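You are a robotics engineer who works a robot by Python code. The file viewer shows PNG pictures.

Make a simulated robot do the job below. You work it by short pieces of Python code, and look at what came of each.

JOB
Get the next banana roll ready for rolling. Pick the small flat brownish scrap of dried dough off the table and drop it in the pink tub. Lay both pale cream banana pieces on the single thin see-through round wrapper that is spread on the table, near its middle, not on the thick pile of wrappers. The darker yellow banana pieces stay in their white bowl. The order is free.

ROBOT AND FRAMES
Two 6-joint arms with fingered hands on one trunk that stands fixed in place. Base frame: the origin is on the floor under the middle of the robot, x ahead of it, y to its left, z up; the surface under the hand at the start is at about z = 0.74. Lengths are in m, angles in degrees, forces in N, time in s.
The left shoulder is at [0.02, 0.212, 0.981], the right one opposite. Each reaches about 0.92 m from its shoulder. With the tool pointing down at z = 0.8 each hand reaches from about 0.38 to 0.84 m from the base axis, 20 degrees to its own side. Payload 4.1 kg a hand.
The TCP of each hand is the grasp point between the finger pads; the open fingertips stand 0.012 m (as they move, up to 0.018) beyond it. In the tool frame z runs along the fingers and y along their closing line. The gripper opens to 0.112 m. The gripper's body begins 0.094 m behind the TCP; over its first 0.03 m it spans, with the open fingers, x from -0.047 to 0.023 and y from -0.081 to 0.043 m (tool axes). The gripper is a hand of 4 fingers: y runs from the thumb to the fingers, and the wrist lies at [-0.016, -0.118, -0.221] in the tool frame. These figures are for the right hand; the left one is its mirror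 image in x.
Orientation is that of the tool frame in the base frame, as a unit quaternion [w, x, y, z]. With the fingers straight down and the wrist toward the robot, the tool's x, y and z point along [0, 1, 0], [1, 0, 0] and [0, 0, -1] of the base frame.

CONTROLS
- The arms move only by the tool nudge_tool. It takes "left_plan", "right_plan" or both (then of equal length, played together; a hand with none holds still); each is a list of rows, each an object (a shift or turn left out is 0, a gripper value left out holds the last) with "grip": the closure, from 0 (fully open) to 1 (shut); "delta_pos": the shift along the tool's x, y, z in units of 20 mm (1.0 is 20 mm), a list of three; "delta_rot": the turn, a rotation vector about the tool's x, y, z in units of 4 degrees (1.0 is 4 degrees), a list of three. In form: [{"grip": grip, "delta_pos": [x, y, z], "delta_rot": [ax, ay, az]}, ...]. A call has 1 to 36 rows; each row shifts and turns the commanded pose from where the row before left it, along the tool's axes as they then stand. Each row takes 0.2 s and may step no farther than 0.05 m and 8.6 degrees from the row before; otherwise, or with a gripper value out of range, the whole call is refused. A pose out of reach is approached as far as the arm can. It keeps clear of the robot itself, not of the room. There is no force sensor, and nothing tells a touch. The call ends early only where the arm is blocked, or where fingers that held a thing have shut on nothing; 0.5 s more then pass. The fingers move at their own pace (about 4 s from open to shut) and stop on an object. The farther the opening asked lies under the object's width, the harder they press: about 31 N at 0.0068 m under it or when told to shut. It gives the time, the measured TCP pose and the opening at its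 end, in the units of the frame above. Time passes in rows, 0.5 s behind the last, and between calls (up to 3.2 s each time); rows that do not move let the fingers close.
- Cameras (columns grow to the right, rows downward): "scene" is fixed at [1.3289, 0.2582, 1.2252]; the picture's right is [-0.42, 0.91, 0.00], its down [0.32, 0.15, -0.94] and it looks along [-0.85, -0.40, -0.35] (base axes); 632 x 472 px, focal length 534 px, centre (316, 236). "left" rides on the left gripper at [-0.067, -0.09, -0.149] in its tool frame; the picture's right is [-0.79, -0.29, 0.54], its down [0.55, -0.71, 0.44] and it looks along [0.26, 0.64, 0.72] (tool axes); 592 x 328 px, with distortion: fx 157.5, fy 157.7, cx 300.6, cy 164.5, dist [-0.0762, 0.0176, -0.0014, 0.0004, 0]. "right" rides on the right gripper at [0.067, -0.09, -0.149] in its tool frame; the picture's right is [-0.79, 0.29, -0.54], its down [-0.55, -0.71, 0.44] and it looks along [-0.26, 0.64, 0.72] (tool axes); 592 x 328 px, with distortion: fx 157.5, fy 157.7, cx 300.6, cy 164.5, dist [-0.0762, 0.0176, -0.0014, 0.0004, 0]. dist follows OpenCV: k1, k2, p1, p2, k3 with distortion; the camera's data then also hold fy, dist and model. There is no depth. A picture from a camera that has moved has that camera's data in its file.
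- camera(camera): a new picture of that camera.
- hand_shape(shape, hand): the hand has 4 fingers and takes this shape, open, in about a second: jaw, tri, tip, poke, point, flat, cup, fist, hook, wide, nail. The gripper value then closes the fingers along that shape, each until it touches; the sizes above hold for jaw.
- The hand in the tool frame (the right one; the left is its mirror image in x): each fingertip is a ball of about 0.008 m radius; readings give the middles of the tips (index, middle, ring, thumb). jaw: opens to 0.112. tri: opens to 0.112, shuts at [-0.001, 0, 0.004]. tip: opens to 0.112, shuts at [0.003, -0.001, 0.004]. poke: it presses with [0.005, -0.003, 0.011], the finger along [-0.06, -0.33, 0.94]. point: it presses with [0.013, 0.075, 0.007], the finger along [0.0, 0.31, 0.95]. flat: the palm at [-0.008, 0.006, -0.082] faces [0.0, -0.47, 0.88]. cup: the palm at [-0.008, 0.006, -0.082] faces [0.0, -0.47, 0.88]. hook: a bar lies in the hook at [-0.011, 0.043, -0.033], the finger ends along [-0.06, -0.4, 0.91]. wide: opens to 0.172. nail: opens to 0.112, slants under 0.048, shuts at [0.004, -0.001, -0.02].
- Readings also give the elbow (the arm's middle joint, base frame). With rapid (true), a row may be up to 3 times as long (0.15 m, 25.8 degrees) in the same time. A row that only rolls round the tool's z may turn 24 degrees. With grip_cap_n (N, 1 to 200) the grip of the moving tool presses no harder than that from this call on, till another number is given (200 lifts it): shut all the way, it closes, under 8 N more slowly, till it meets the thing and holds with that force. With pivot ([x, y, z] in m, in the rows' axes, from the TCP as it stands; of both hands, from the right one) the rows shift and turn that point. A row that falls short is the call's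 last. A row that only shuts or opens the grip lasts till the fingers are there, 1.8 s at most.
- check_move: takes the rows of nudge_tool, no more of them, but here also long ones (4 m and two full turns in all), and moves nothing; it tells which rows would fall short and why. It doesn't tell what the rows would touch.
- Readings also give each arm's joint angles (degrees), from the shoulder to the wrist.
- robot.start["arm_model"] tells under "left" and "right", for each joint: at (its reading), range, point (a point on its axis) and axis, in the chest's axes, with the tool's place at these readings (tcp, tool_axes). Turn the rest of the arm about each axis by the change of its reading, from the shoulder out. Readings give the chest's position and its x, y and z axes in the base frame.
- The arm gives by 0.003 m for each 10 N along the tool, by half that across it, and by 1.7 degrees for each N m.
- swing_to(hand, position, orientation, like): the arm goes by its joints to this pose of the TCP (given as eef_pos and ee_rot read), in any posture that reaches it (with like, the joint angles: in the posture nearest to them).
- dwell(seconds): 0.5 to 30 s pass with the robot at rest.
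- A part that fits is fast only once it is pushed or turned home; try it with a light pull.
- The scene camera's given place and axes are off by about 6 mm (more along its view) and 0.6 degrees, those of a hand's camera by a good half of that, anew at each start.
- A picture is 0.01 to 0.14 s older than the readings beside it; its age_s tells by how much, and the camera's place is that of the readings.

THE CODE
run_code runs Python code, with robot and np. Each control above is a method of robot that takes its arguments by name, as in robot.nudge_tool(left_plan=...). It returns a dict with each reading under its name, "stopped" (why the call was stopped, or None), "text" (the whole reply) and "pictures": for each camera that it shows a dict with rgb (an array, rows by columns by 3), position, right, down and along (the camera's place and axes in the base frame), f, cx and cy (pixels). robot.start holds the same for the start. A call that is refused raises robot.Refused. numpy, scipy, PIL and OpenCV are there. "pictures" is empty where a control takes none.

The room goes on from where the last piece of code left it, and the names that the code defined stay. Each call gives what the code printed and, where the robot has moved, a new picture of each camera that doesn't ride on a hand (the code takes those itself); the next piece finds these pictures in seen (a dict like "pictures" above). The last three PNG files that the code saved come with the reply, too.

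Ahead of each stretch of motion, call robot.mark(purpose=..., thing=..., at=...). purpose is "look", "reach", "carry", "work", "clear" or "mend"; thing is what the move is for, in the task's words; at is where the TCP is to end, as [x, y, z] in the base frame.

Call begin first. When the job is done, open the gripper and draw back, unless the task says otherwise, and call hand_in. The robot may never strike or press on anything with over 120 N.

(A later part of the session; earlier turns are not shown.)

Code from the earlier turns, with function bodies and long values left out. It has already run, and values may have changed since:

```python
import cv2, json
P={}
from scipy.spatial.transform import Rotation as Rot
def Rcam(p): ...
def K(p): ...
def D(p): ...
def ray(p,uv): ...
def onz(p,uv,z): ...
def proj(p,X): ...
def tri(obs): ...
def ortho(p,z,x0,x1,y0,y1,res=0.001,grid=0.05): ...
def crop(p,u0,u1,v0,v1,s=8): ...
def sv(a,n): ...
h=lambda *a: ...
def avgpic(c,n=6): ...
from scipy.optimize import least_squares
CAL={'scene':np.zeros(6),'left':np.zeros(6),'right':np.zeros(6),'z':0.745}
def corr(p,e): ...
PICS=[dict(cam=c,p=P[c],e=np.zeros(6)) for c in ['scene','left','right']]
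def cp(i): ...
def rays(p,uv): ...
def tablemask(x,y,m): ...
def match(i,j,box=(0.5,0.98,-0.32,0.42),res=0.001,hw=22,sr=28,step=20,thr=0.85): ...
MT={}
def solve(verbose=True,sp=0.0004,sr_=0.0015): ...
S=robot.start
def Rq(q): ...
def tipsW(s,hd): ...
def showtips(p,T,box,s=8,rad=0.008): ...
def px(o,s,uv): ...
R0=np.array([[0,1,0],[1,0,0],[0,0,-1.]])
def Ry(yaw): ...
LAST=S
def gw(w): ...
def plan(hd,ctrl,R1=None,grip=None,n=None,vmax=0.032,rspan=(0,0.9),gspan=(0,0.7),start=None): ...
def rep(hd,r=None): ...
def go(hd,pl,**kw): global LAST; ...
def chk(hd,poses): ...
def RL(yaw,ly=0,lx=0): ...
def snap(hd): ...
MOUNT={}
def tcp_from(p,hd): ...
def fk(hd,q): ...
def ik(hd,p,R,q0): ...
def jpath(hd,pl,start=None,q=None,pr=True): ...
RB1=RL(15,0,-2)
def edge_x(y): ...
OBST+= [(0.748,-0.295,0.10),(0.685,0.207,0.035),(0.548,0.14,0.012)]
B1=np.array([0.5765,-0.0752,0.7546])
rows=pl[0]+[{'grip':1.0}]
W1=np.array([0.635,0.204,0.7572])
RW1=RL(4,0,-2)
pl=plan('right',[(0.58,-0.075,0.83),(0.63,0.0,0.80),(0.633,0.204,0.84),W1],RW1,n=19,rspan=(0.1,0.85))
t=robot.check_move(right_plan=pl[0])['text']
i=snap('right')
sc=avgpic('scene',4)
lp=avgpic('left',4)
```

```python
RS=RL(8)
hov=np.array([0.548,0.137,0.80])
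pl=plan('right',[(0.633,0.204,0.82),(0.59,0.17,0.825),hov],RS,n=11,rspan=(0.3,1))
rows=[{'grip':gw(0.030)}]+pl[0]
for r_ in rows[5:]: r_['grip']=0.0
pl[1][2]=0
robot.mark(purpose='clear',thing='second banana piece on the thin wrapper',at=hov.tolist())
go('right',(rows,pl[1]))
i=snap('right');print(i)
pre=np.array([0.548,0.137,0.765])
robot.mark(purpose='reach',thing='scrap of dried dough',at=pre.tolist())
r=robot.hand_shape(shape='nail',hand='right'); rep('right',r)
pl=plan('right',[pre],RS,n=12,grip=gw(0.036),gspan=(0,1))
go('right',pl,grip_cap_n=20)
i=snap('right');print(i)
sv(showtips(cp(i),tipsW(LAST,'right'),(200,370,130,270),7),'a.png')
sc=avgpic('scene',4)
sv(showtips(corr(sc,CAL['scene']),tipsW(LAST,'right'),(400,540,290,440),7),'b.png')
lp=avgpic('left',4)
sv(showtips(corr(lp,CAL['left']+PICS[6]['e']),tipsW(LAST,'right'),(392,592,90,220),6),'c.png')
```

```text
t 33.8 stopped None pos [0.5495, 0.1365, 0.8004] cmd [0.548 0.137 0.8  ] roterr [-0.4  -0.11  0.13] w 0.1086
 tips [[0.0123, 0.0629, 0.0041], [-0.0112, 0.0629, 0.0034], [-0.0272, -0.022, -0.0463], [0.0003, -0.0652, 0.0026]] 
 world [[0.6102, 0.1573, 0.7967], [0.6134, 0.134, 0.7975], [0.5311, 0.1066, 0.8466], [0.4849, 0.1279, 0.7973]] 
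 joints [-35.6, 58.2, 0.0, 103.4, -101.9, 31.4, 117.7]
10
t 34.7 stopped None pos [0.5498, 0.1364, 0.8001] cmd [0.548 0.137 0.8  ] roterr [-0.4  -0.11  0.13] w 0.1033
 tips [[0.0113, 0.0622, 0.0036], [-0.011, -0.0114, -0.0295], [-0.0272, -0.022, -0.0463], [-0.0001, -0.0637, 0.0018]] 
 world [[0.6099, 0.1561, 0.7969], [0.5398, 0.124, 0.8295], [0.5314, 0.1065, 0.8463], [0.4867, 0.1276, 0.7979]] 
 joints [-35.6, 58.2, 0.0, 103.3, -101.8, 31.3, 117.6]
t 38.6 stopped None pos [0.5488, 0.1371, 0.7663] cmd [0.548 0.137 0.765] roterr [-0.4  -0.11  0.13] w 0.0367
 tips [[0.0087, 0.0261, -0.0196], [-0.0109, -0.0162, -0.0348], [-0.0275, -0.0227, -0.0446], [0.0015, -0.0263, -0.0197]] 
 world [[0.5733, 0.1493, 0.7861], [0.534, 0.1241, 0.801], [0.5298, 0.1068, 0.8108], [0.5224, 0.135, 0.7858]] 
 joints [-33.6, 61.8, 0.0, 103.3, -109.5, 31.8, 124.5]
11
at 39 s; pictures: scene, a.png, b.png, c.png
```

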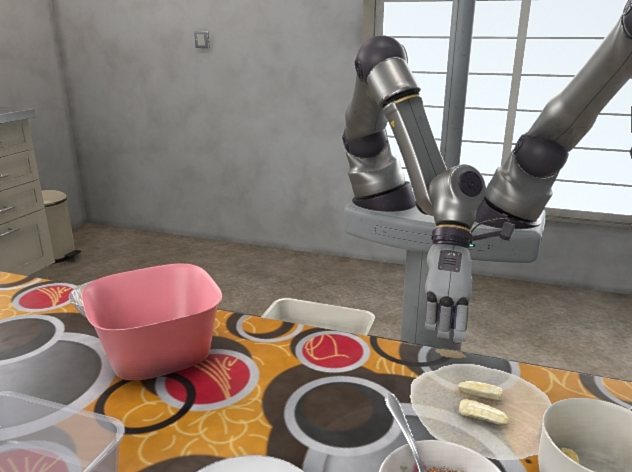

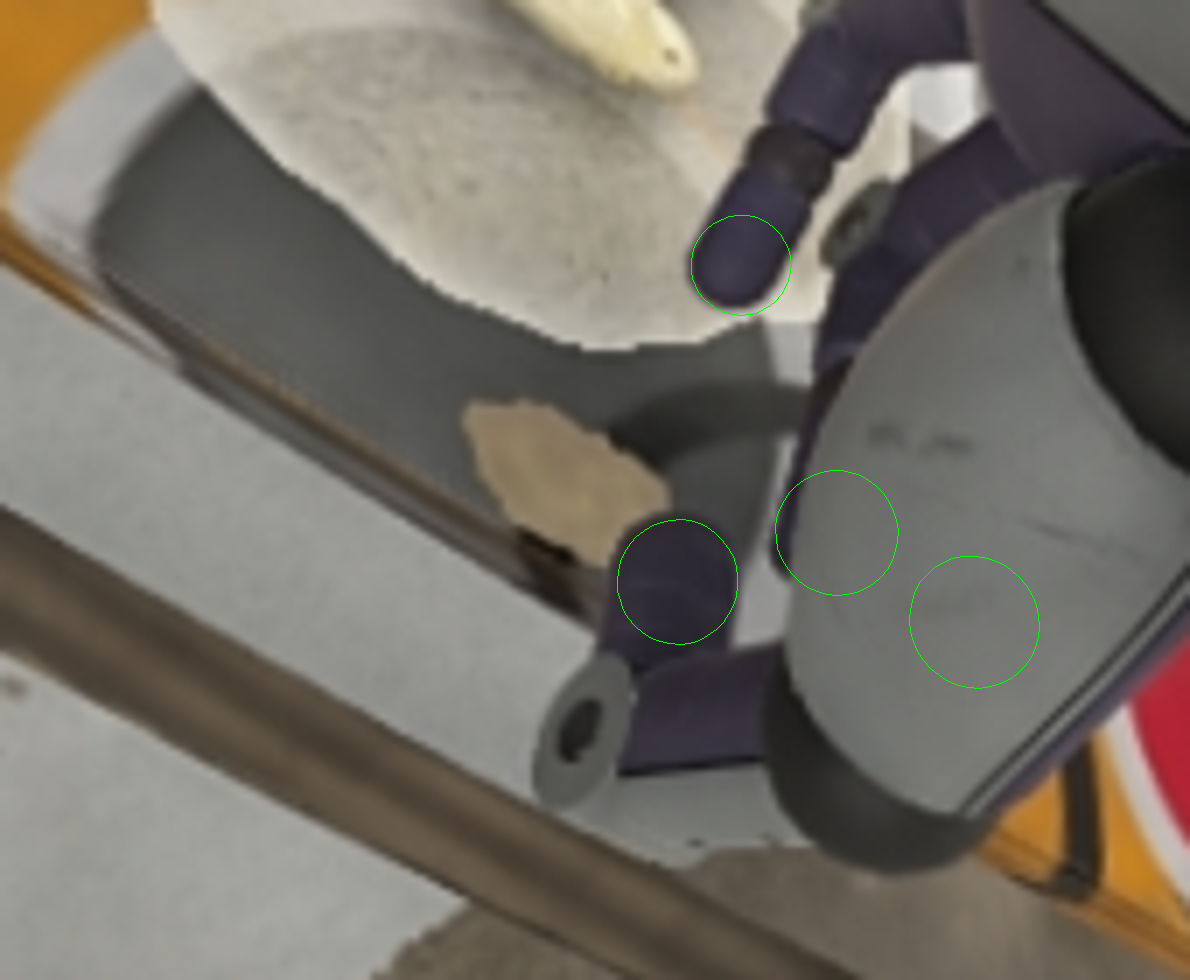

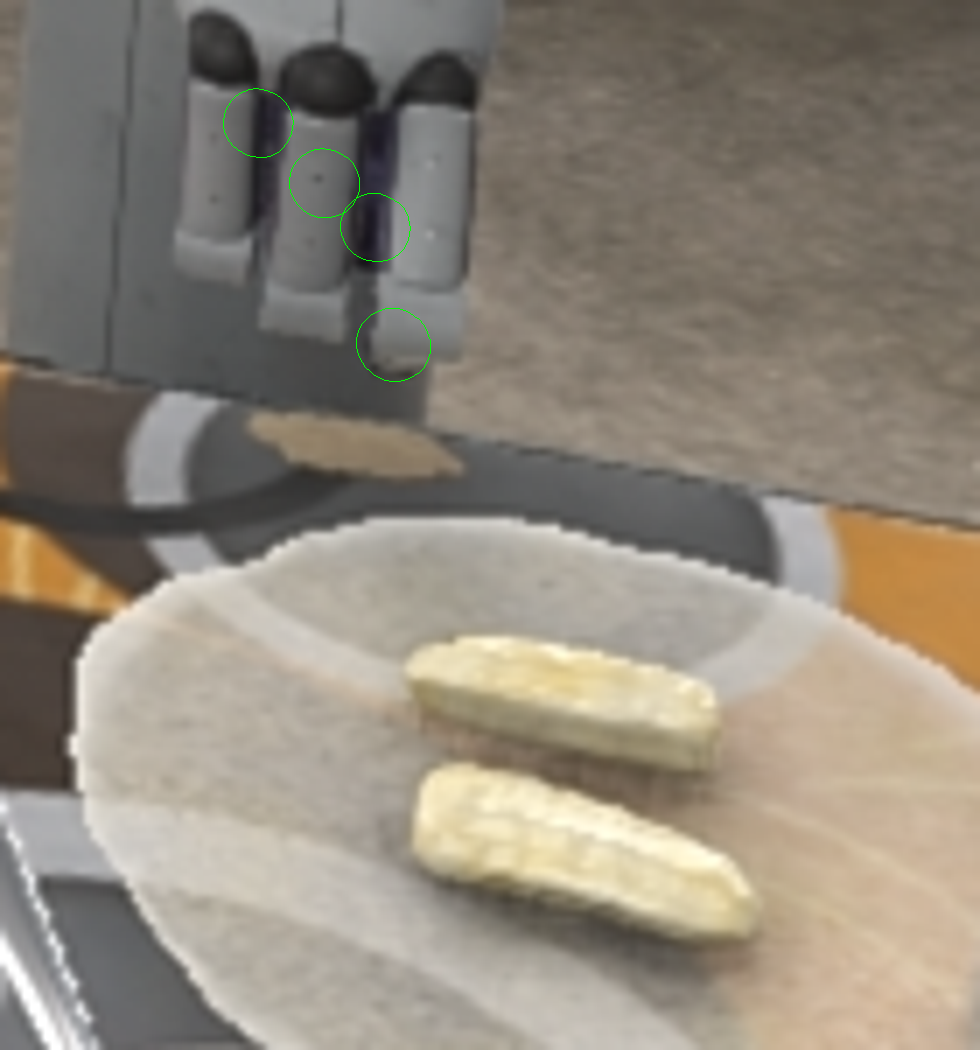

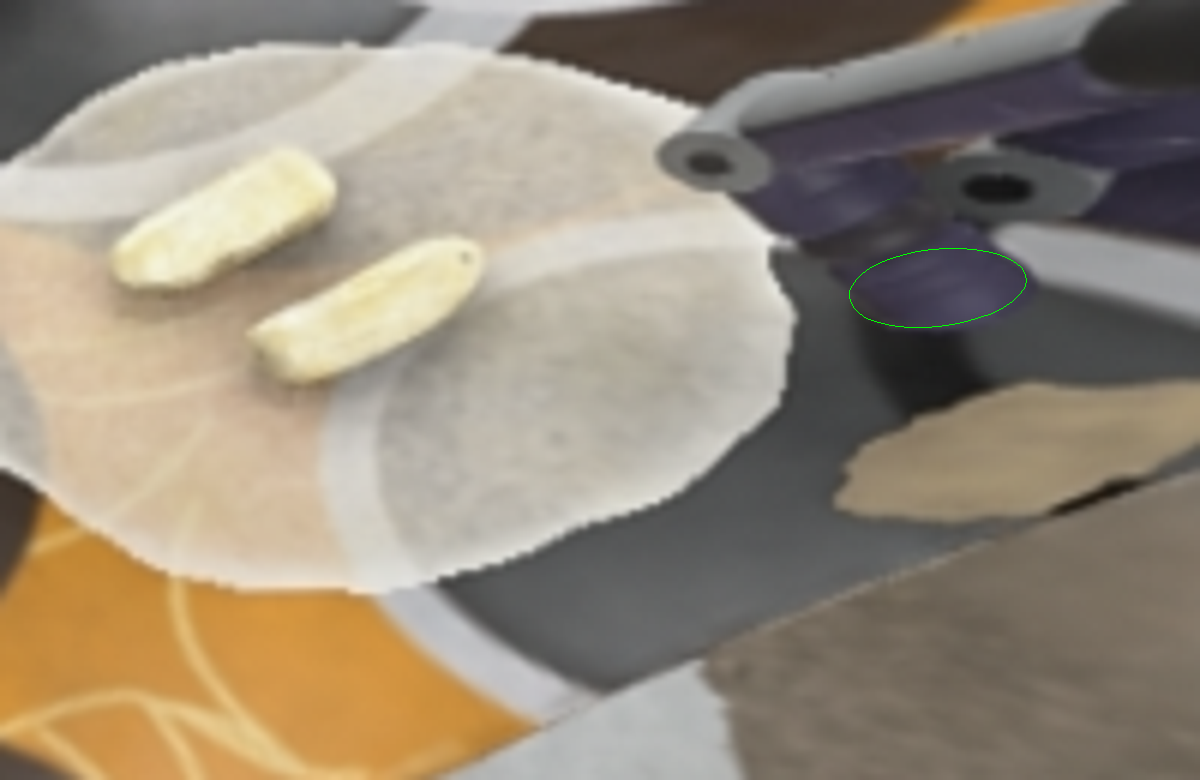

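```python
OBST+=[(0.633,0.204,0.035)]
for k in [8,9,10,11]:
    for j in [0,1,2,7]: MT[j,k]=match(j,k,sr=6,step=15)
MT[10,11]=match(10,11,sr=6,step=15);MT[9,10]=match(9,10,sr=6,step=15);MT[6,10]=match(6,10,sr=6,step=15)
for k in list(MT):
    m=MT[k]
    if len(m): MT[k]=m[abs(np.hypot(m[:,4]-0.662,m[:,5]-0.205)-0.10)>0.022]
solve(verbose=False,sp=0.0006,sr_=0.002)
for k,d in enumerate(PICS): print(k,(Rcam(d['p'])@d['e'][:3]*1000).round(2),np.degrees(d['e'][3:]).round(2), (tcp_from(corr(d['p'],d['e']),d['cam'])[0].round(4),d['st'][d['cam']+'_eef_pos']) if 'st' in d else '')
def gam(a,g=0.6): return (255*(a/255.)**g).astype(np.uint8)
sv(gam(np.hstack([showtips(cp(10),tipsW(PICS[10]['st'],'right'),(250,300,225,280),12),showtips(cp(1),tipsW(S,'left'),(295,345,225,280),12)])),'a.png')
sc=avgpic('scene',10)
sv(gam(np.hstack([crop(sc,435,475,315,355,15),showtips(corr(sc,CAL['scene']),tipsW(LAST,'right'),(435,475,315,355),15)])),'b.png')
sv(gam(np.hstack([crop(lp,510,592,110,160,8),crop(PICS[11]['p'],275,330,190,240,8)])),'c.png')
```

```text
scene [ -0.3 -10.4   4. ] [-0.53  0.09 -0.11]
left [1.  1.9 0.4] [-0.37  0.18  0.13]
right [4.6 2.4 6. ] [ 0.05  0.19 -0.2 ]
z 0.7411056137245731 +- 0.00045553947073566305
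0 [-0. -0.  0.] [-0.  0. -0.] 
1 [ 0.41  0.14 -0.58] [-0.03 -0.01  0.03] 
2 [ 0.02  0.24 -0.41] [ 0.   -0.08  0.03] 
3 [-1.06 -0.03  0.73] [-0.06  0.04  0.02] (array([ 0.7321, -0.0017,  0.8068]), [0.7323, -0.0026, 0.8048])
4 [-0.11  0.02 -0.07] [-0.02  0.03 -0.02] (array([0.736 , 0.0007, 0.7569]), [0.7353, 0.0008, 0.7565])
5 [-0.39  1.33  0.19] [-0.   -0.09 -0.04] (array([0.6868, 0.2075, 0.7591]), [0.687, 0.2065, 0.7572])
6 [ 0.49 -0.6  -0.36] [0.04 0.07 0.03] (array([0.5848, 0.4307, 0.9201]), [0.5849, 0.4309, 0.918])
7 [0.43 0.23 0.41] [-0.03  0.05  0.02] (array([ 0.5745, -0.0707,  0.7995]), [0.5758, -0.0732, 0.7998])
8 [-0.45 -0.17  0.  ] [-0.08 -0.02 -0.04] (array([ 0.5767, -0.075 ,  0.7542]), [0.5783, -0.0766, 0.7549])
9 [ 0.83 -0.22  1.18] [0.14 0.01 0.02] (array([0.6354, 0.2039, 0.7579]), [0.6352, 0.2029, 0.7572])
10 [-0.62 -0.23 -0.65] [ 0.    0.   -0.01] (array([0.5473, 0.1376, 0.8   ]), [0.5495, 0.1365, 0.8004])
11 [-0.16 -0.23 -0.52] [-0.03  0.06 -0.06] (array([0.5478, 0.138 , 0.7649]), [0.5488, 0.1371, 0.7663])
at 39 s; pictures: a.png, b.png, c.png
```

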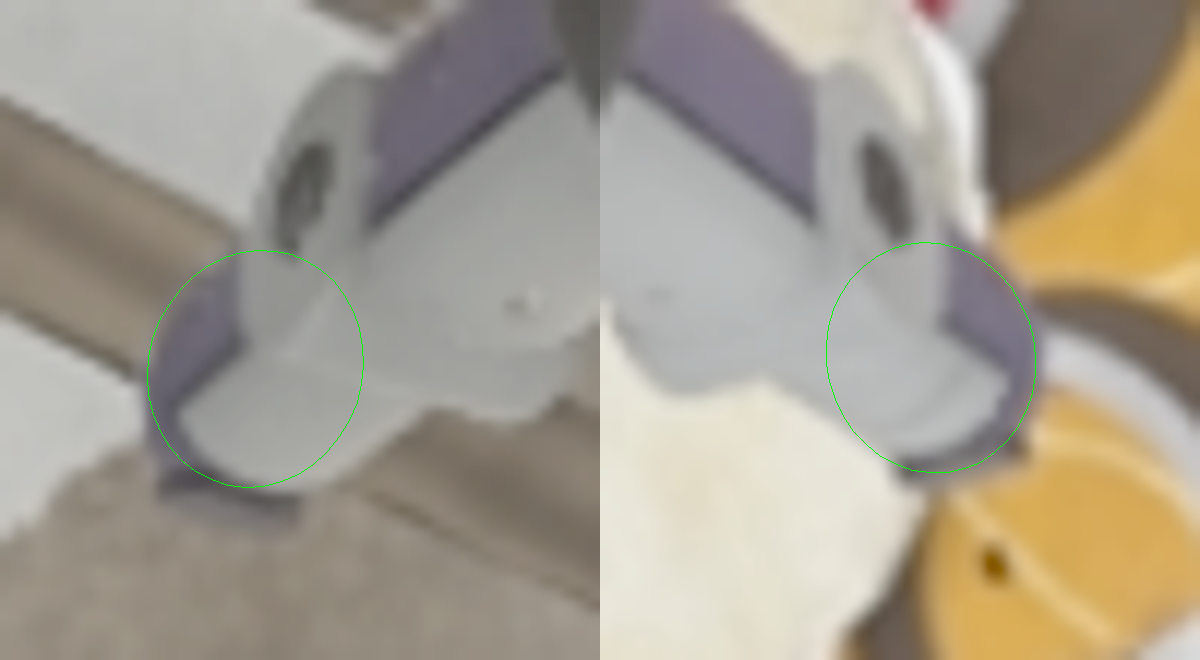

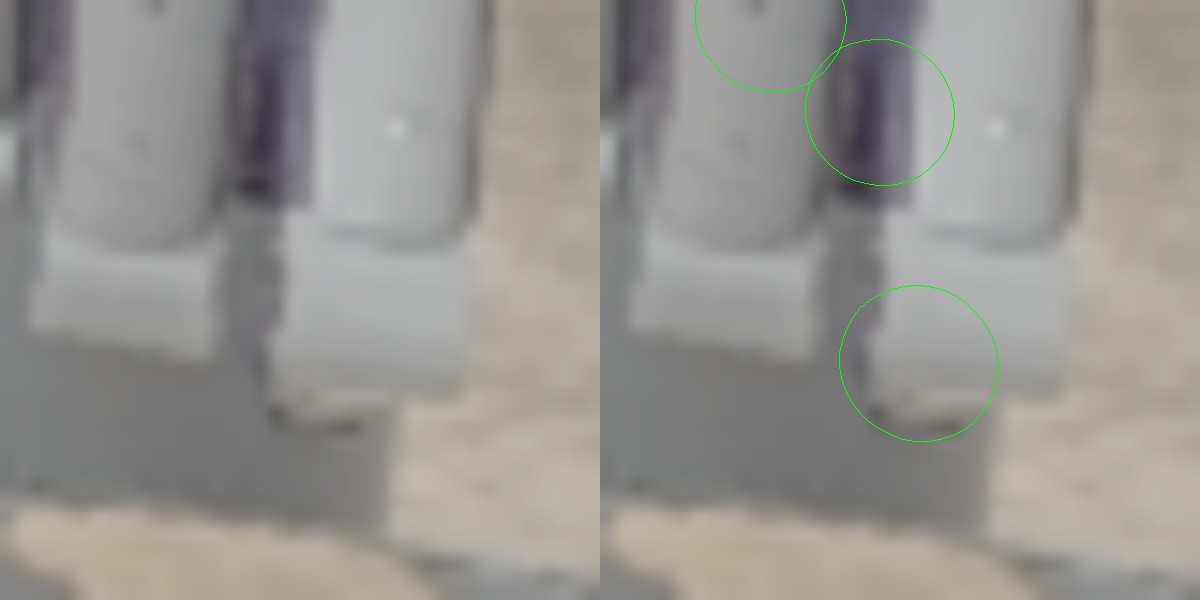

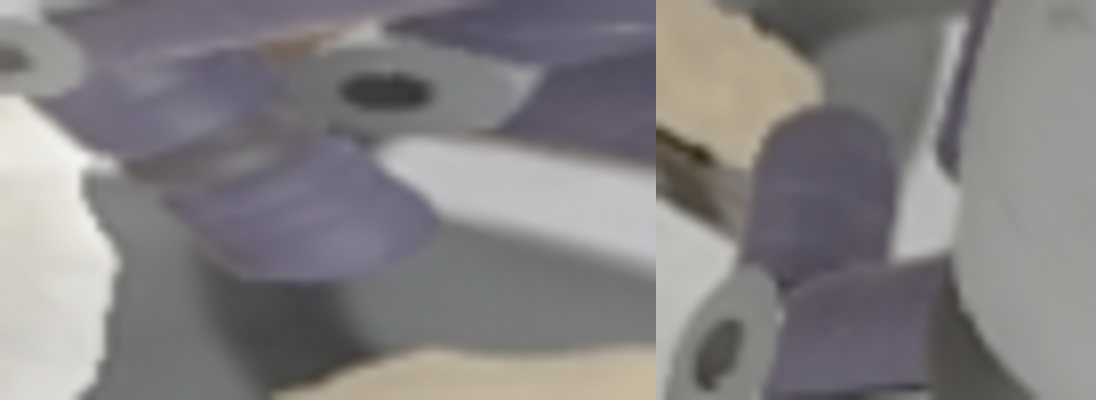

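```python
def toolcam(hd):
    t,Rm=MOUNT[hd]; p=dict(P[hd]); p['position']=t; p['right'],p['down'],p['along']=Rm.T
    return corr(p,CAL[hd])
def onx(p,uv,x):
    o,d=ray(p,uv); return o+d*(x-o[0])/d[0]
tr,tl=toolcam('right'),toolcam('left')
for hwid in [0.004,0.005,0.006]:
    print(hwid,(onx(tr,px((250,225),12,(160,495)),hwid)*1000).round(1),(onx(tr,px((250,225),12,(300,520)),-hwid)*1000).round(1),'|',(onx(tl,px((295,225),12,(430,462)),-hwid)*1000).round(1),(onx(tl,px((295,225),12,(303,484)),hwid)*1000).round(1))
for x in [0.008,0.009,0.01,0.011]:
    print('IP open',(onx(tr,px((250,225),12,(305,195)),x)*1000).round(1),(onx(tl,px((295,225),12,(287,190)),-x)*1000).round(1),'IP nail',(onx(tr,px((200,130),7,(581,731)),x+0.001)*1000).round(1))
scc=corr(sc,CAL['scene'])
T=tipsW(LAST,'right')
for a in [0,0.002,0.004,0.006]:
    print(a,'thumb',onx(scc,px((435,315),15,(280,203)),T[3][0]-0.0005+a).round(4),'index',onx(scc,px((435,315),15,(316,424)),T[0][0]-0.0005-a).round(4))
print(T)
print('index ball',tri([(cp(11),px((200,130),7,(737,264))),(corr(lp,CAL['left']+PICS[6]['e']),px((392,90),6,(945,288)))]))
# scrap outline in several views
def outline(p,z):
    im=ortho(p,z,0.52,0.58,0.10,0.18,res=0.0002,grid=0).astype(float)
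    s=im[...,0]-im[...,2]; c=s[150:170,190:210].mean(); m=(s>c/2).astype(np.uint8)
    n,l=cv2.connectedComponents(m); m=l==l[160,200]; rr,cc=np.nonzero(m)
    col=m[:,195:205].mean(1)>0.5; k=np.nonzero(col)[0]
    return np.array([0.58-rr.mean()*.0002,0.18-cc.mean()*.0002,0.58-k.max()*.0002,0.58-k.min()*.0002,0.18-cc.max()*.0002,0.18-cc.min()*.0002]).round(4)
for z in [0,0.001,0.002]:
    print(z); 
    for p in [scc,cp(1),cp(2),cp(7),cp(9),cp(10)]: print('  ',outline(p,CAL['z']+z))
sv(np.hstack([ortho(cp(k),CAL['z'],0.51,0.60,0.09,0.19,res=0.00016,grid=0.01)[:560,:620] for k in (9,10)]),'a.png')
```

```text
0.004 [  4.  -73.7  -2. ] [ -4.  -72.3  -7.8] | [ -4.  -73.9   4.6] [  4.  -72.4  -0.6]
0.005 [  5.  -74.   -4.7] [ -5.  -72.   -5.6] | [ -5.  -74.1   2.2] [  5.  -72.1   1.4]
0.006 [  6.  -74.2  -7.3] [ -6.  -71.8  -3.4] | [ -6.  -74.4  -0.2] [  6.  -71.9   3.5]
IP open [  8.  -55.4 -17.3] [ -8.  -56.  -12.4] IP nail [  9.  -51.4 -29.6]
IP open [  9.  -56.  -19.9] [ -9.  -56.6 -14.6] IP nail [ 10.  -52.1 -31.9]
IP open [ 10.  -56.6 -22.4] [-10.  -57.2 -16.9] IP nail [ 11.  -52.8 -34.2]
IP open [ 11.  -57.3 -24.9] [-11.  -57.8 -19.2] IP nail [ 12.  -53.5 -36.6]
0 thumb [0.5219 0.136  0.7743] index [0.5728 0.1496 0.7786]
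0.002 thumb [0.5239 0.1363 0.7755] index [0.5708 0.1494 0.7773]
0.004 thumb [0.5259 0.1366 0.7766] index [0.5688 0.1491 0.7761]
0.006 thumb [0.5279 0.1369 0.7778] index [0.5668 0.1488 0.7749]
[[0.57332317 0.14930802 0.78606457]
 [0.53399549 0.12411784 0.80100706]
 [0.52975823 0.10679358 0.81079305]
 [0.52240194 0.13500503 0.78581368]]
index ball (array([0.57224872, 0.14900469, 0.78650049]), [array([ 0.3, -0. ]), array([-0.3,  0.3])])
0
   [0.547  0.1389 0.5356 0.5586 0.1148 0.1632]
   [0.5482 0.1394 0.5372 0.5596 0.1146 0.1636]
   [0.548  0.14   0.5356 0.56   0.115  0.1652]
   [0.5485 0.1401 0.5372 0.56   0.115  0.165 ]
   [0.548  0.1389 0.5366 0.5596 0.1136 0.1644]
   [0.5483 0.1395 0.5364 0.56   0.1146 0.1642]
0.001
   [0.5486 0.1392 0.5372 0.5602 0.115  0.1634]
   [0.5481 0.1395 0.5372 0.5594 0.1148 0.1636]
   [0.5478 0.1392 0.5356 0.5598 0.1142 0.1642]
   [0.5481 0.1392 0.5368 0.5594 0.1142 0.164 ]
   [0.548  0.1397 0.5368 0.5594 0.1146 0.1648]
   [0.5478 0.1398 0.536  0.5596 0.1148 0.1644]
0.002
   [0.5501 0.1394 0.539  0.5618 0.1152 0.1638]
   [0.548  0.1396 0.5372 0.5594 0.115  0.1636]
   [0.5477 0.1384 0.5354 0.5596 0.1134 0.1634]
   [0.5478 0.1384 0.536  0.559  0.1134 0.163 ]
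   [0.5479 0.1404 0.537  0.5592 0.1156 0.1654]
   [0.5474 0.14   0.5358 0.559  0.1152 0.1644]
at 39 s; pictures: a.png
```

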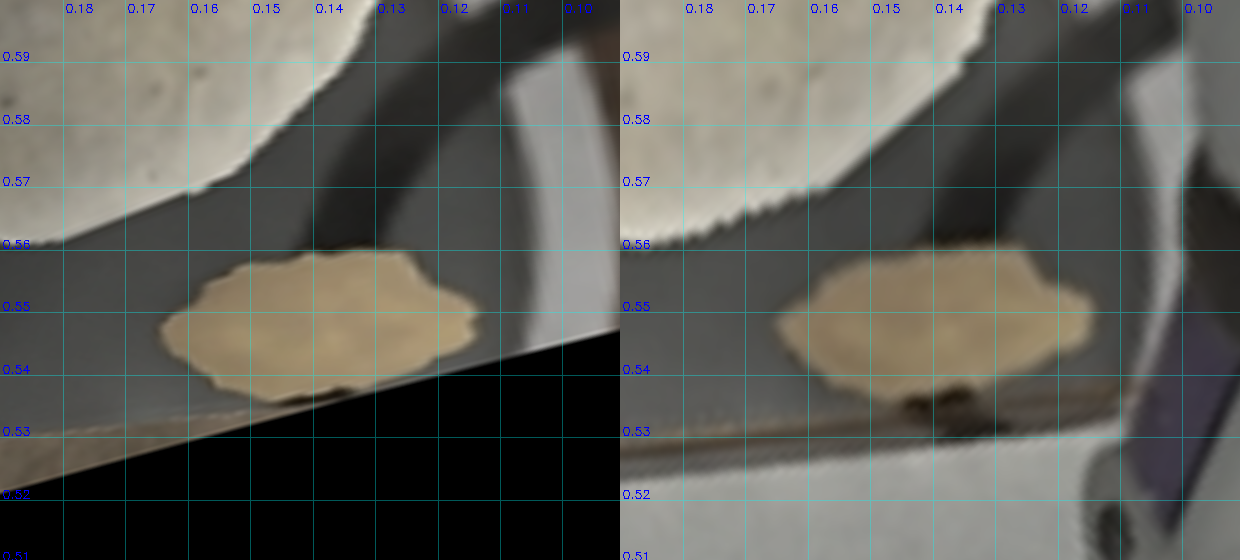

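```python
RS=RL(0)
L0=np.array([0.559,0.1095,0.7335])
pl=plan('right',[(0.558,0.111,0.758),L0],RS,n=7,grip=gw(0.020),gspan=(0,1))
robot.mark(purpose='reach',thing='scrap of dried dough',at=[0.559,0.1095,0.728])
go('right',pl)
iH=snap('right');print(iH)
sv(gam(showtips(cp(iH),tipsW(LAST,'right'),(230,360,140,250),9),0.75),'a.png')
scH=avgpic('scene',8)
sv(gam(np.hstack([crop(scH,415,470,325,375,11),showtips(corr(scH,CAL['scene']),tipsW(LAST,'right'),(415,470,325,375),11)]),0.7),'b.png')
lpH=avgpic('left',4)
sv(gam(crop(lpH,472,592,110,200,9),0.75),'c.png')
```

```text
t 40.3 stopped None pos [0.5601, 0.1085, 0.7333] cmd [0.559  0.1095 0.7335] roterr [-0.16  0.   -0.  ] w 0.0199
 tips [[0.0085, 0.0165, -0.02], [-0.0109, -0.0162, -0.0348], [-0.0268, -0.021, -0.0448], [0.0011, -0.0189, -0.0207]] 
 world [[0.5765, 0.117, 0.7533], [0.5438, 0.0976, 0.7681], [0.539, 0.0817, 0.778], [0.5411, 0.1096, 0.7539]] 
 joints [-30.7, 64.8, 0.0, 103.1, -111.5, 35.7, 131.6]
12
at 40 s; pictures: scene, a.png, b.png, c.png
```

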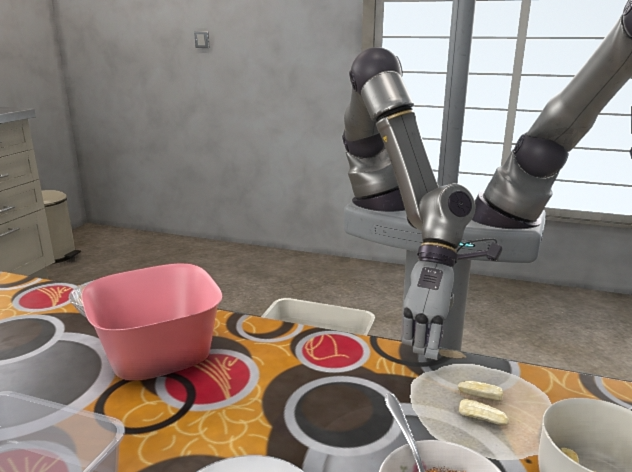

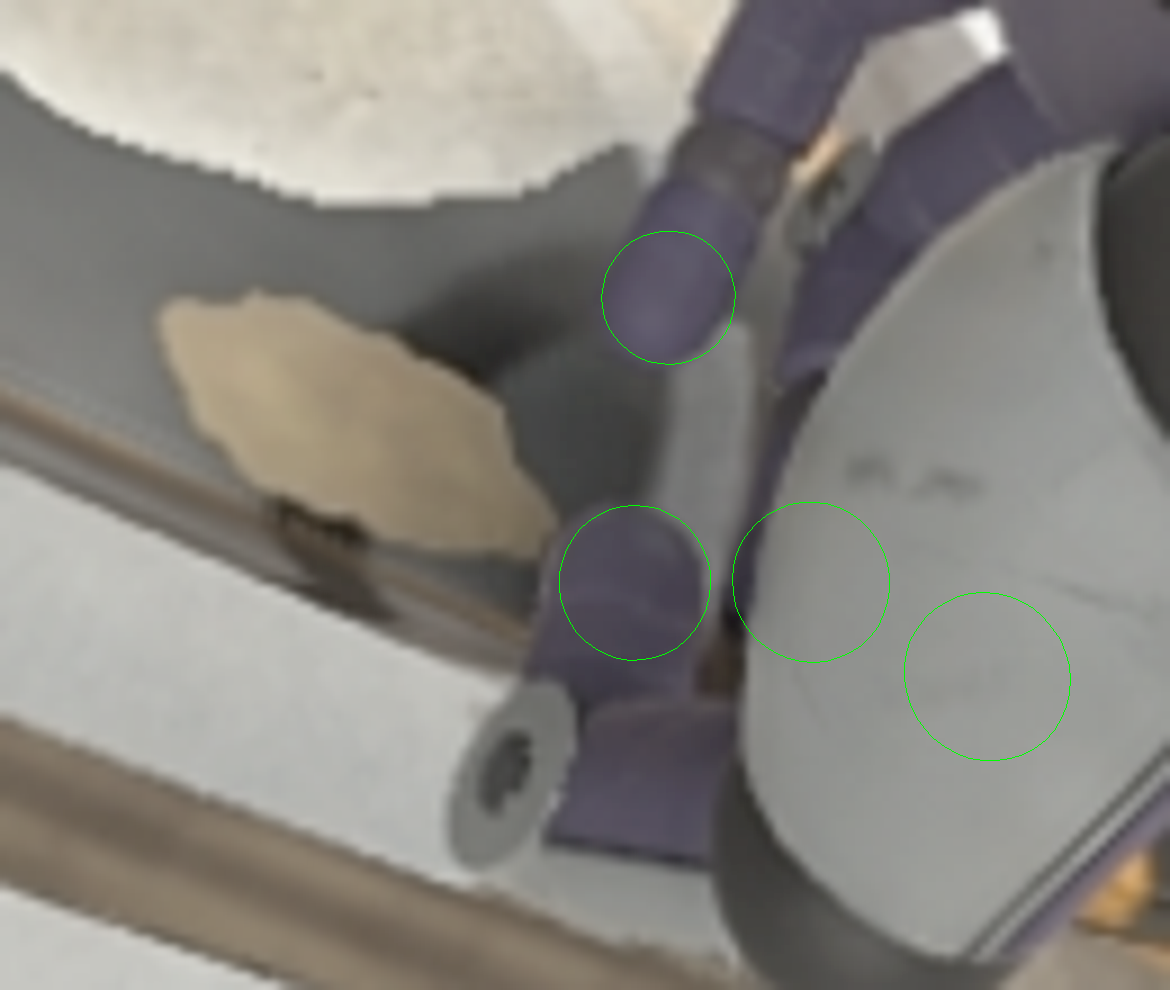

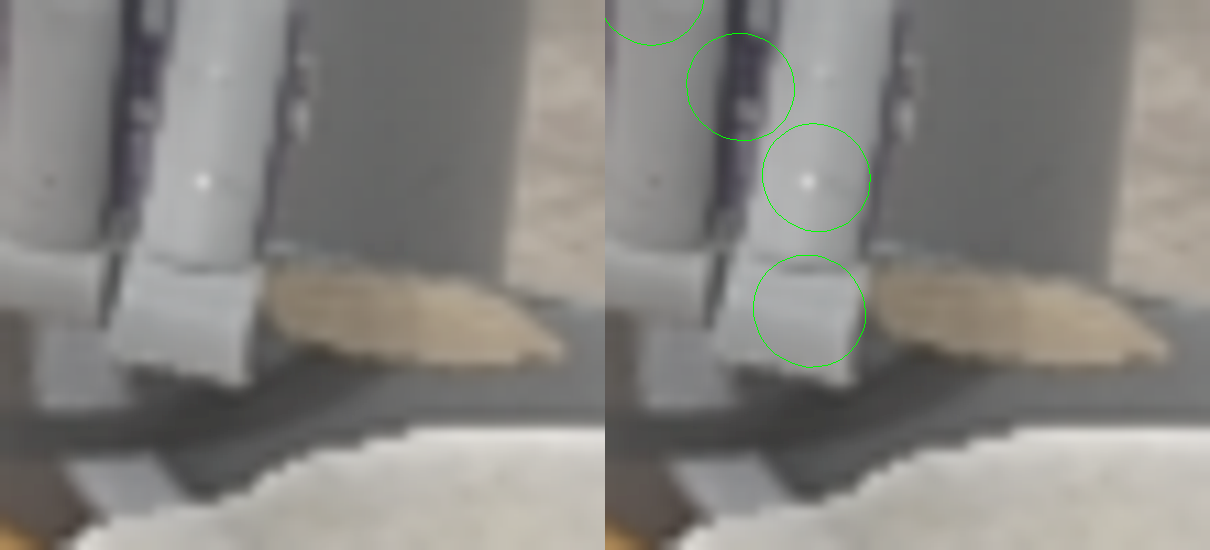

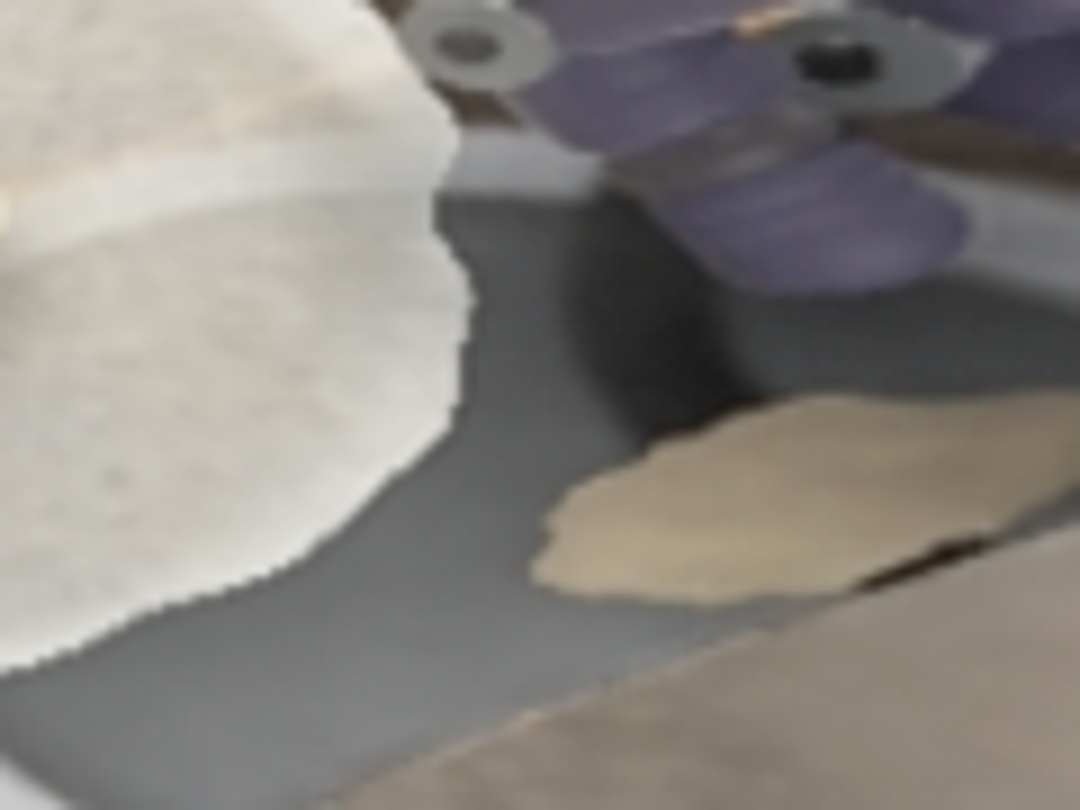

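```python
def locate(k,refs=(7,9,10,6,0)):
    PICS[k]['e']=np.zeros(6); Xs=[];U=[]
    for j in refs:
        m=match(j,k,box=(0.5,0.85,-0.1,0.42),sr=6,step=10,hw=16,thr=0.9)
        if not len(m): continue
        m=m[(abs(np.hypot(m[:,4]-0.662,m[:,5]-0.205)-0.10)>0.018)&(np.hypot(m[:,4]-0.55,m[:,5]-0.14)>0.045)]
        Xs.append(np.c_[m[:,4:6],np.full(len(m),CAL['z'])]);U.append(m[:,2:4])
    Xs=np.vstack(Xs);U=np.vstack(U); d=PICS[k]; rr=rays(d['p'],U)
    def f(e):
        p=corr(d['p'],CAL['right']+e); dd=rr@Rcam(p).T
        g=(p['position']+dd*((CAL['z']-p['position'][2])/dd[:,2])[:,None])
        return np.r_[((g-Xs)[:,:2]/0.0005).ravel(),e/np.array([.002]*3+[.005]*3)]
    s=least_squares(f,np.zeros(6),loss='cauchy',x_scale=0.001); d['e']=s.x
    t,R=tcp_from(corr(d['p'],s.x),'right'); t=t+R@[-0.0012,0,0]
    print('pic',k,len(Xs),'res',np.median(abs(s.fun)).round(2)*0.5,'tcp',t.round(4),'rot',np.degrees(Rot.from_matrix(R0.T@R).as_rotvec()).round(2))
    return t,R
tH,RH=locate(iH)
for z in [0.7525,0.7535,0.7545]:
    print(z,'thumb',onz(cp(iH),px((230,140),9,(627,582)),z).round(4),'index',onz(cp(iH),px((230,140),9,(664,298)),z).round(4))
print(tri([(cp(iH),px((230,140),9,(664,298))),(corr(lpH,CAL['left']+PICS[6]['e']),px((472,110),9,(835,238)))]))
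im=ortho(cp(10),CAL['z'],0.51,0.60,0.08,0.18,res=0.00016,grid=0.01)[:560,:620]
im2=ortho(cp(iH),CAL['z'],0.51,0.60,0.08,0.18,res=0.00016,grid=0.01)[:560,:620]
sv(gam(np.hstack([im,im2]),0.8),'a.png')
```

```text
pic 12 160 res 0.17 tcp [0.5592 0.109  0.7332] rot [-0.04  0.06 -0.09]
0.7525 thumb [0.5431 0.1089 0.7525] index [0.5789 0.1165 0.7525]
0.7535 thumb [0.5425 0.1094 0.7535] index [0.5781 0.1169 0.7535]
0.7545 thumb [0.542  0.1099 0.7545] index [0.5772 0.1173 0.7545]
(array([0.57577565, 0.11804072, 0.75619282]), [array([-0.,  0.]), array([ 0., -0.])])
at 40 s; pictures: a.png
```

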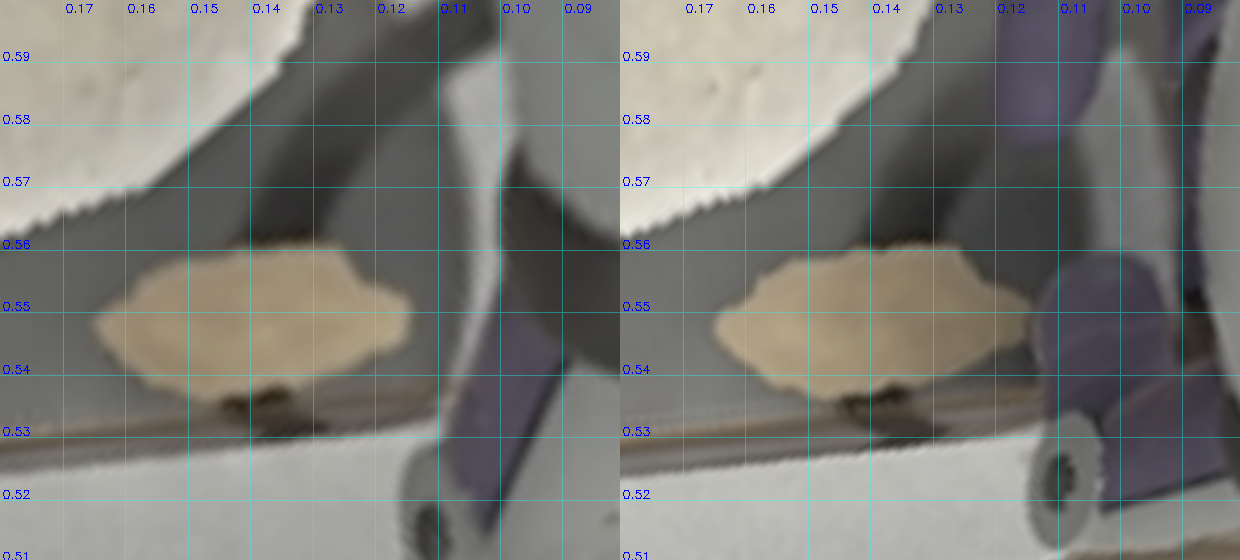

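```python
L1=np.array([0.559,0.1095,0.728])
go('right',plan('right',[L1],RS,n=3))
iD=snap('right'); tD,RD=locate(iD)
def fshift(a,b,c,hw=10):
    def M(p):
        x=p['rgb'].astype(np.float32); return cv2.GaussianBlur((x[...,2]-x[...,1])/(x.mean(2)+5),(0,0),0.8)
    u,v=int(c[0]),int(c[1]); A=M(a)[v-hw:v+hw+1,u-hw:u+hw+1]; B=M(b)
    w=np.array([[1,0,u-hw],[0,1,v-hw]],np.float32)
    cc,w=cv2.findTransformECC(A,B,w,cv2.MOTION_TRANSLATION,(3,100,1e-5),None,1)
    return np.array([w[0,2]-(u-hw),w[1,2]-(v-hw)])
cT=px((230,140),9,(627,582));cI=px((230,140),9,(664,298))
def defl(k):
    for n,c,x in [('thumb',cT,0.0),('index',cI,0.007)]:
        s=fshift(PICS[iH]['p'],PICS[k]['p'],c); print(n,s.round(2),'tool mm',((onx(tr,c+s,x)-onx(tr,c,x))*1000).round(2))
defl(iD)
sv(gam(np.hstack([crop(PICS[k]['p'],240,330,140,250,7) for k in (iH,iD)]),0.75),'a.png')
```

```text
t 41.2 stopped None pos [0.56, 0.1084, 0.7289] cmd [0.559  0.1095 0.728 ] roterr [-0.16 -0.    0.  ] w 0.02
 tips [[0.0085, 0.0165, -0.02], [-0.0109, -0.0162, -0.0348], [-0.0268, -0.021, -0.0448], [0.0011, -0.0189, -0.0207]] 
 world [[0.5764, 0.1169, 0.7489], [0.5437, 0.0975, 0.7637], [0.5389, 0.0816, 0.7736], [0.541, 0.1095, 0.7495]] 
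 joints [-30.4, 65.3, 0.0, 103.0, -112.3, 35.8, 132.3]
pic 13 146 res 0.14 tcp [0.5593 0.1085 0.7288] rot [-0.04  0.07 -0.13]
thumb [ 0.31 -0.25] tool mm [ 0.    0.14 -0.46]
index [-0.23  0.31] tool mm [ 0.   -0.29  0.3 ]
at 41 s; pictures: scene, a.png
```

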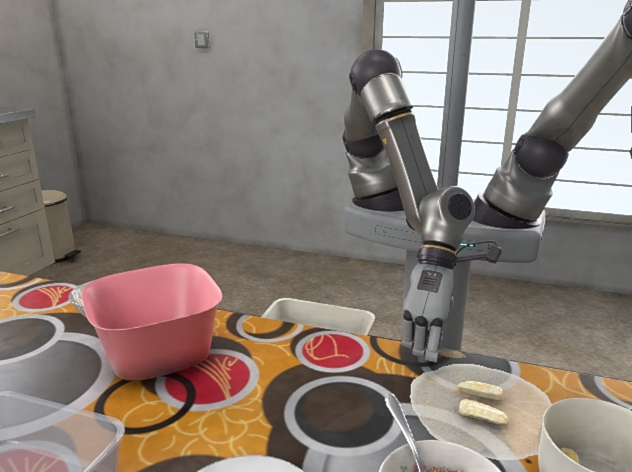

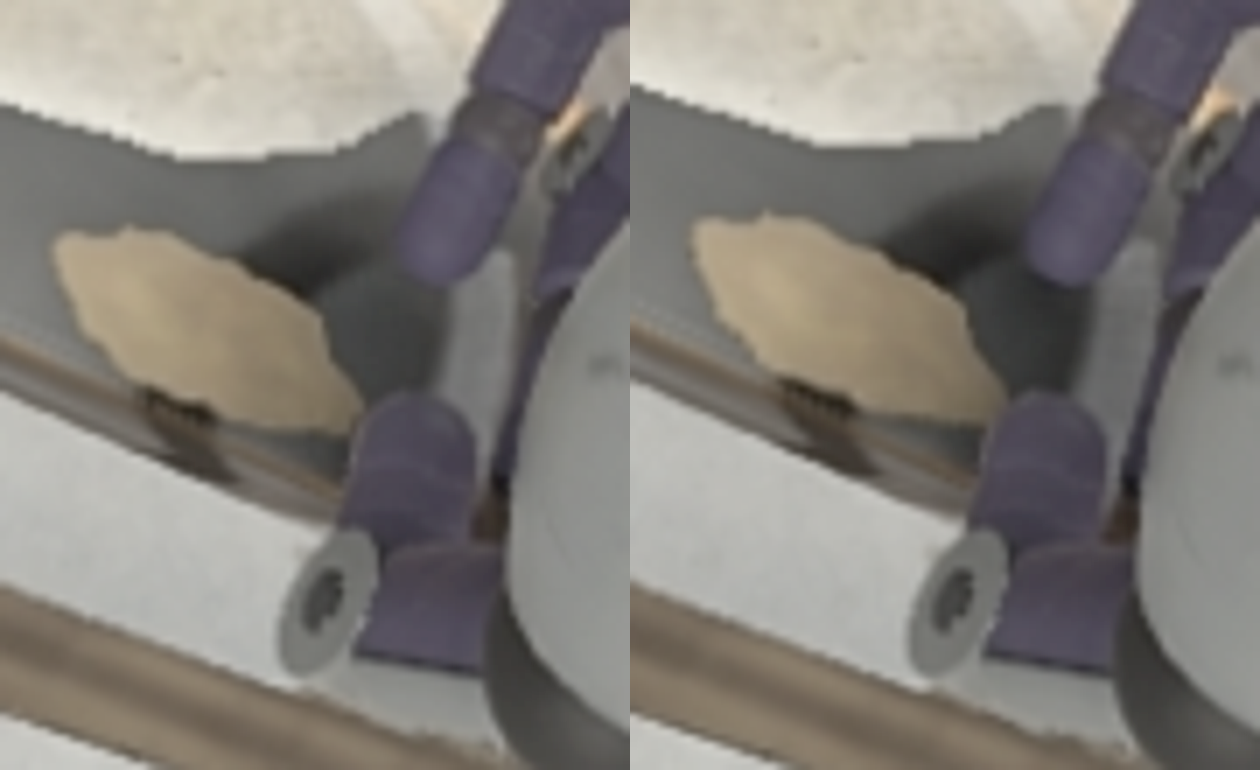

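```python
A=PICS[iH]['p']['rgb'].astype(float);B=PICS[iD]['p']['rgb'].astype(float)
def dimg(A,B):
    g=A[190:230,335:360].mean((0,1))/B[190:230,335:360].mean((0,1))
    return {'rgb':np.clip(128+6*(B*g-A),0,255).astype(np.uint8)}
sv(crop(dimg(A,B),260,360,110,250,8),'a.png')
def gshift(a,b,c,hw=4):
    M=lambda p: cv2.GaussianBlur(p['rgb'].astype(np.float32).mean(2),(0,0),0.7)
    u,v=int(c[0]),int(c[1]); A=M(a)[v-hw:v+hw+1,u-hw:u+hw+1]
    w=np.array([[1,0,u-hw],[0,1,v-hw]],np.float32)
    cc,w=cv2.findTransformECC(A,M(b),w,cv2.MOTION_TRANSLATION,(3,100,1e-5),None,1)
    return np.array([w[0,2]-(u-hw),w[1,2]-(v-hw)]).round(2)
print('IP',gshift(PICS[iH]['p'],PICS[iD]['p'],(286,225)),'DIP',gshift(PICS[iH]['p'],PICS[iD]['p'],(310,158)))
lpD=avgpic('left',4); scD=avgpic('scene',8)
lc=corr(lpH,CAL['left']+PICS[6]['e'])
print('left cam: index PIP',gshift(lpH,lpD,(524,115),6),'middle PIP',gshift(lpH,lpD,(565,117),6))
sv(gam(np.hstack([crop(scH,400,470,305,375,8),crop(scD,400,470,305,375,8)]),0.7),'b.png')
print('scene: palm',gshift(scH,scD,(432,278),9),'index',gshift(scH,scD,(433,345),4),'middle',gshift(scH,scD,(420,345),4))
```

```text
IP [-0.01  0.05] DIP [-0.1   0.04]
Traceback (most recent call last):
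  File "code27", line 16, in <module>
    print('left cam: index PIP',gshift(lpH,lpD,(524,115),6),'middle PIP',gshift(lpH,lpD,(565,117),6))
                                                                         ~~~~~~^^^^^^^^^^^^^^^^^^^^^
  File "code27", line 11, in gshift
    cc,w=cv2.findTransformECC(A,M(b),w,cv2.MOTION_TRANSLATION,(3,100,1e-5),None,1)
         ~~~~~~~~~~~~~~~~~~~~^^^^^^^^^^^^^^^^^^^^^^^^^^^^^^^^^^^^^^^^^^^^^^^^^^^^^
cv2.error: OpenCV(4.12.0) /io/opencv/modules/video/src/ecc.cpp:589: error: (-7:Iterations do not converge) The algorithm stopped before its convergence. The correlation is going to be minimized. Images may be uncorrelated or non-overlapped in function 'findTransformECC'
at 41 s; pictures: a.png
```

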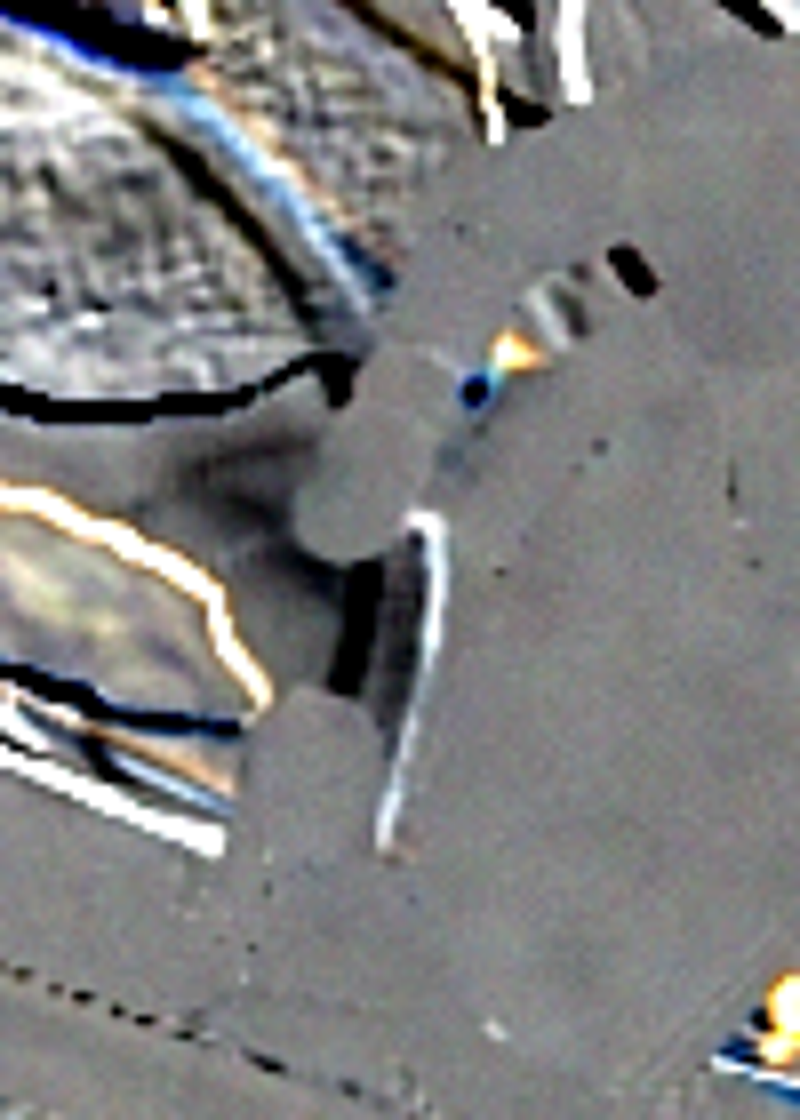

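```python
L2=np.array([0.559,0.1095,0.7255])
robot.mark(purpose='reach',thing='scrap of dried dough',at=L2.tolist())
go('right',plan('right',[L2],RS,n=2))
iE=snap('right'); tE,RE=locate(iE)
C_=PICS[iE]['p']['rgb'].astype(float)
print('IP',gshift(PICS[iD]['p'],PICS[iE]['p'],(286,225)),'DIP',gshift(PICS[iD]['p'],PICS[iE]['p'],(310,158)))
sv(np.hstack([crop(dimg(B,C_),260,350,110,250,7),gam(crop(PICS[iE]['p'],240,330,110,250,7),0.75)]),'a.png')
```

```text
t 41.8 stopped None pos [0.5607, 0.1085, 0.7279] cmd [0.559  0.1095 0.7255] roterr [-0.24  0.08  0.  ] w 0.0205
 tips [[0.0083, 0.0158, -0.0203], [-0.0109, -0.0162, -0.0348], [-0.0268, -0.021, -0.0448], [0.001, -0.0187, -0.0208]] 
 world [[0.5764, 0.1168, 0.7483], [0.5444, 0.0976, 0.7626], [0.5395, 0.0816, 0.7726], [0.5419, 0.1095, 0.7486]] 
 joints [-30.3, 65.4, 0.0, 102.9, -112.7, 35.8, 132.6]
pic 14 141 res 0.14 tcp [0.5595 0.1086 0.7279] rot [-0.09  0.11 -0.13]
IP [0.01 0.05] DIP [0.12 0.07]
at 42 s; pictures: scene, a.png
```

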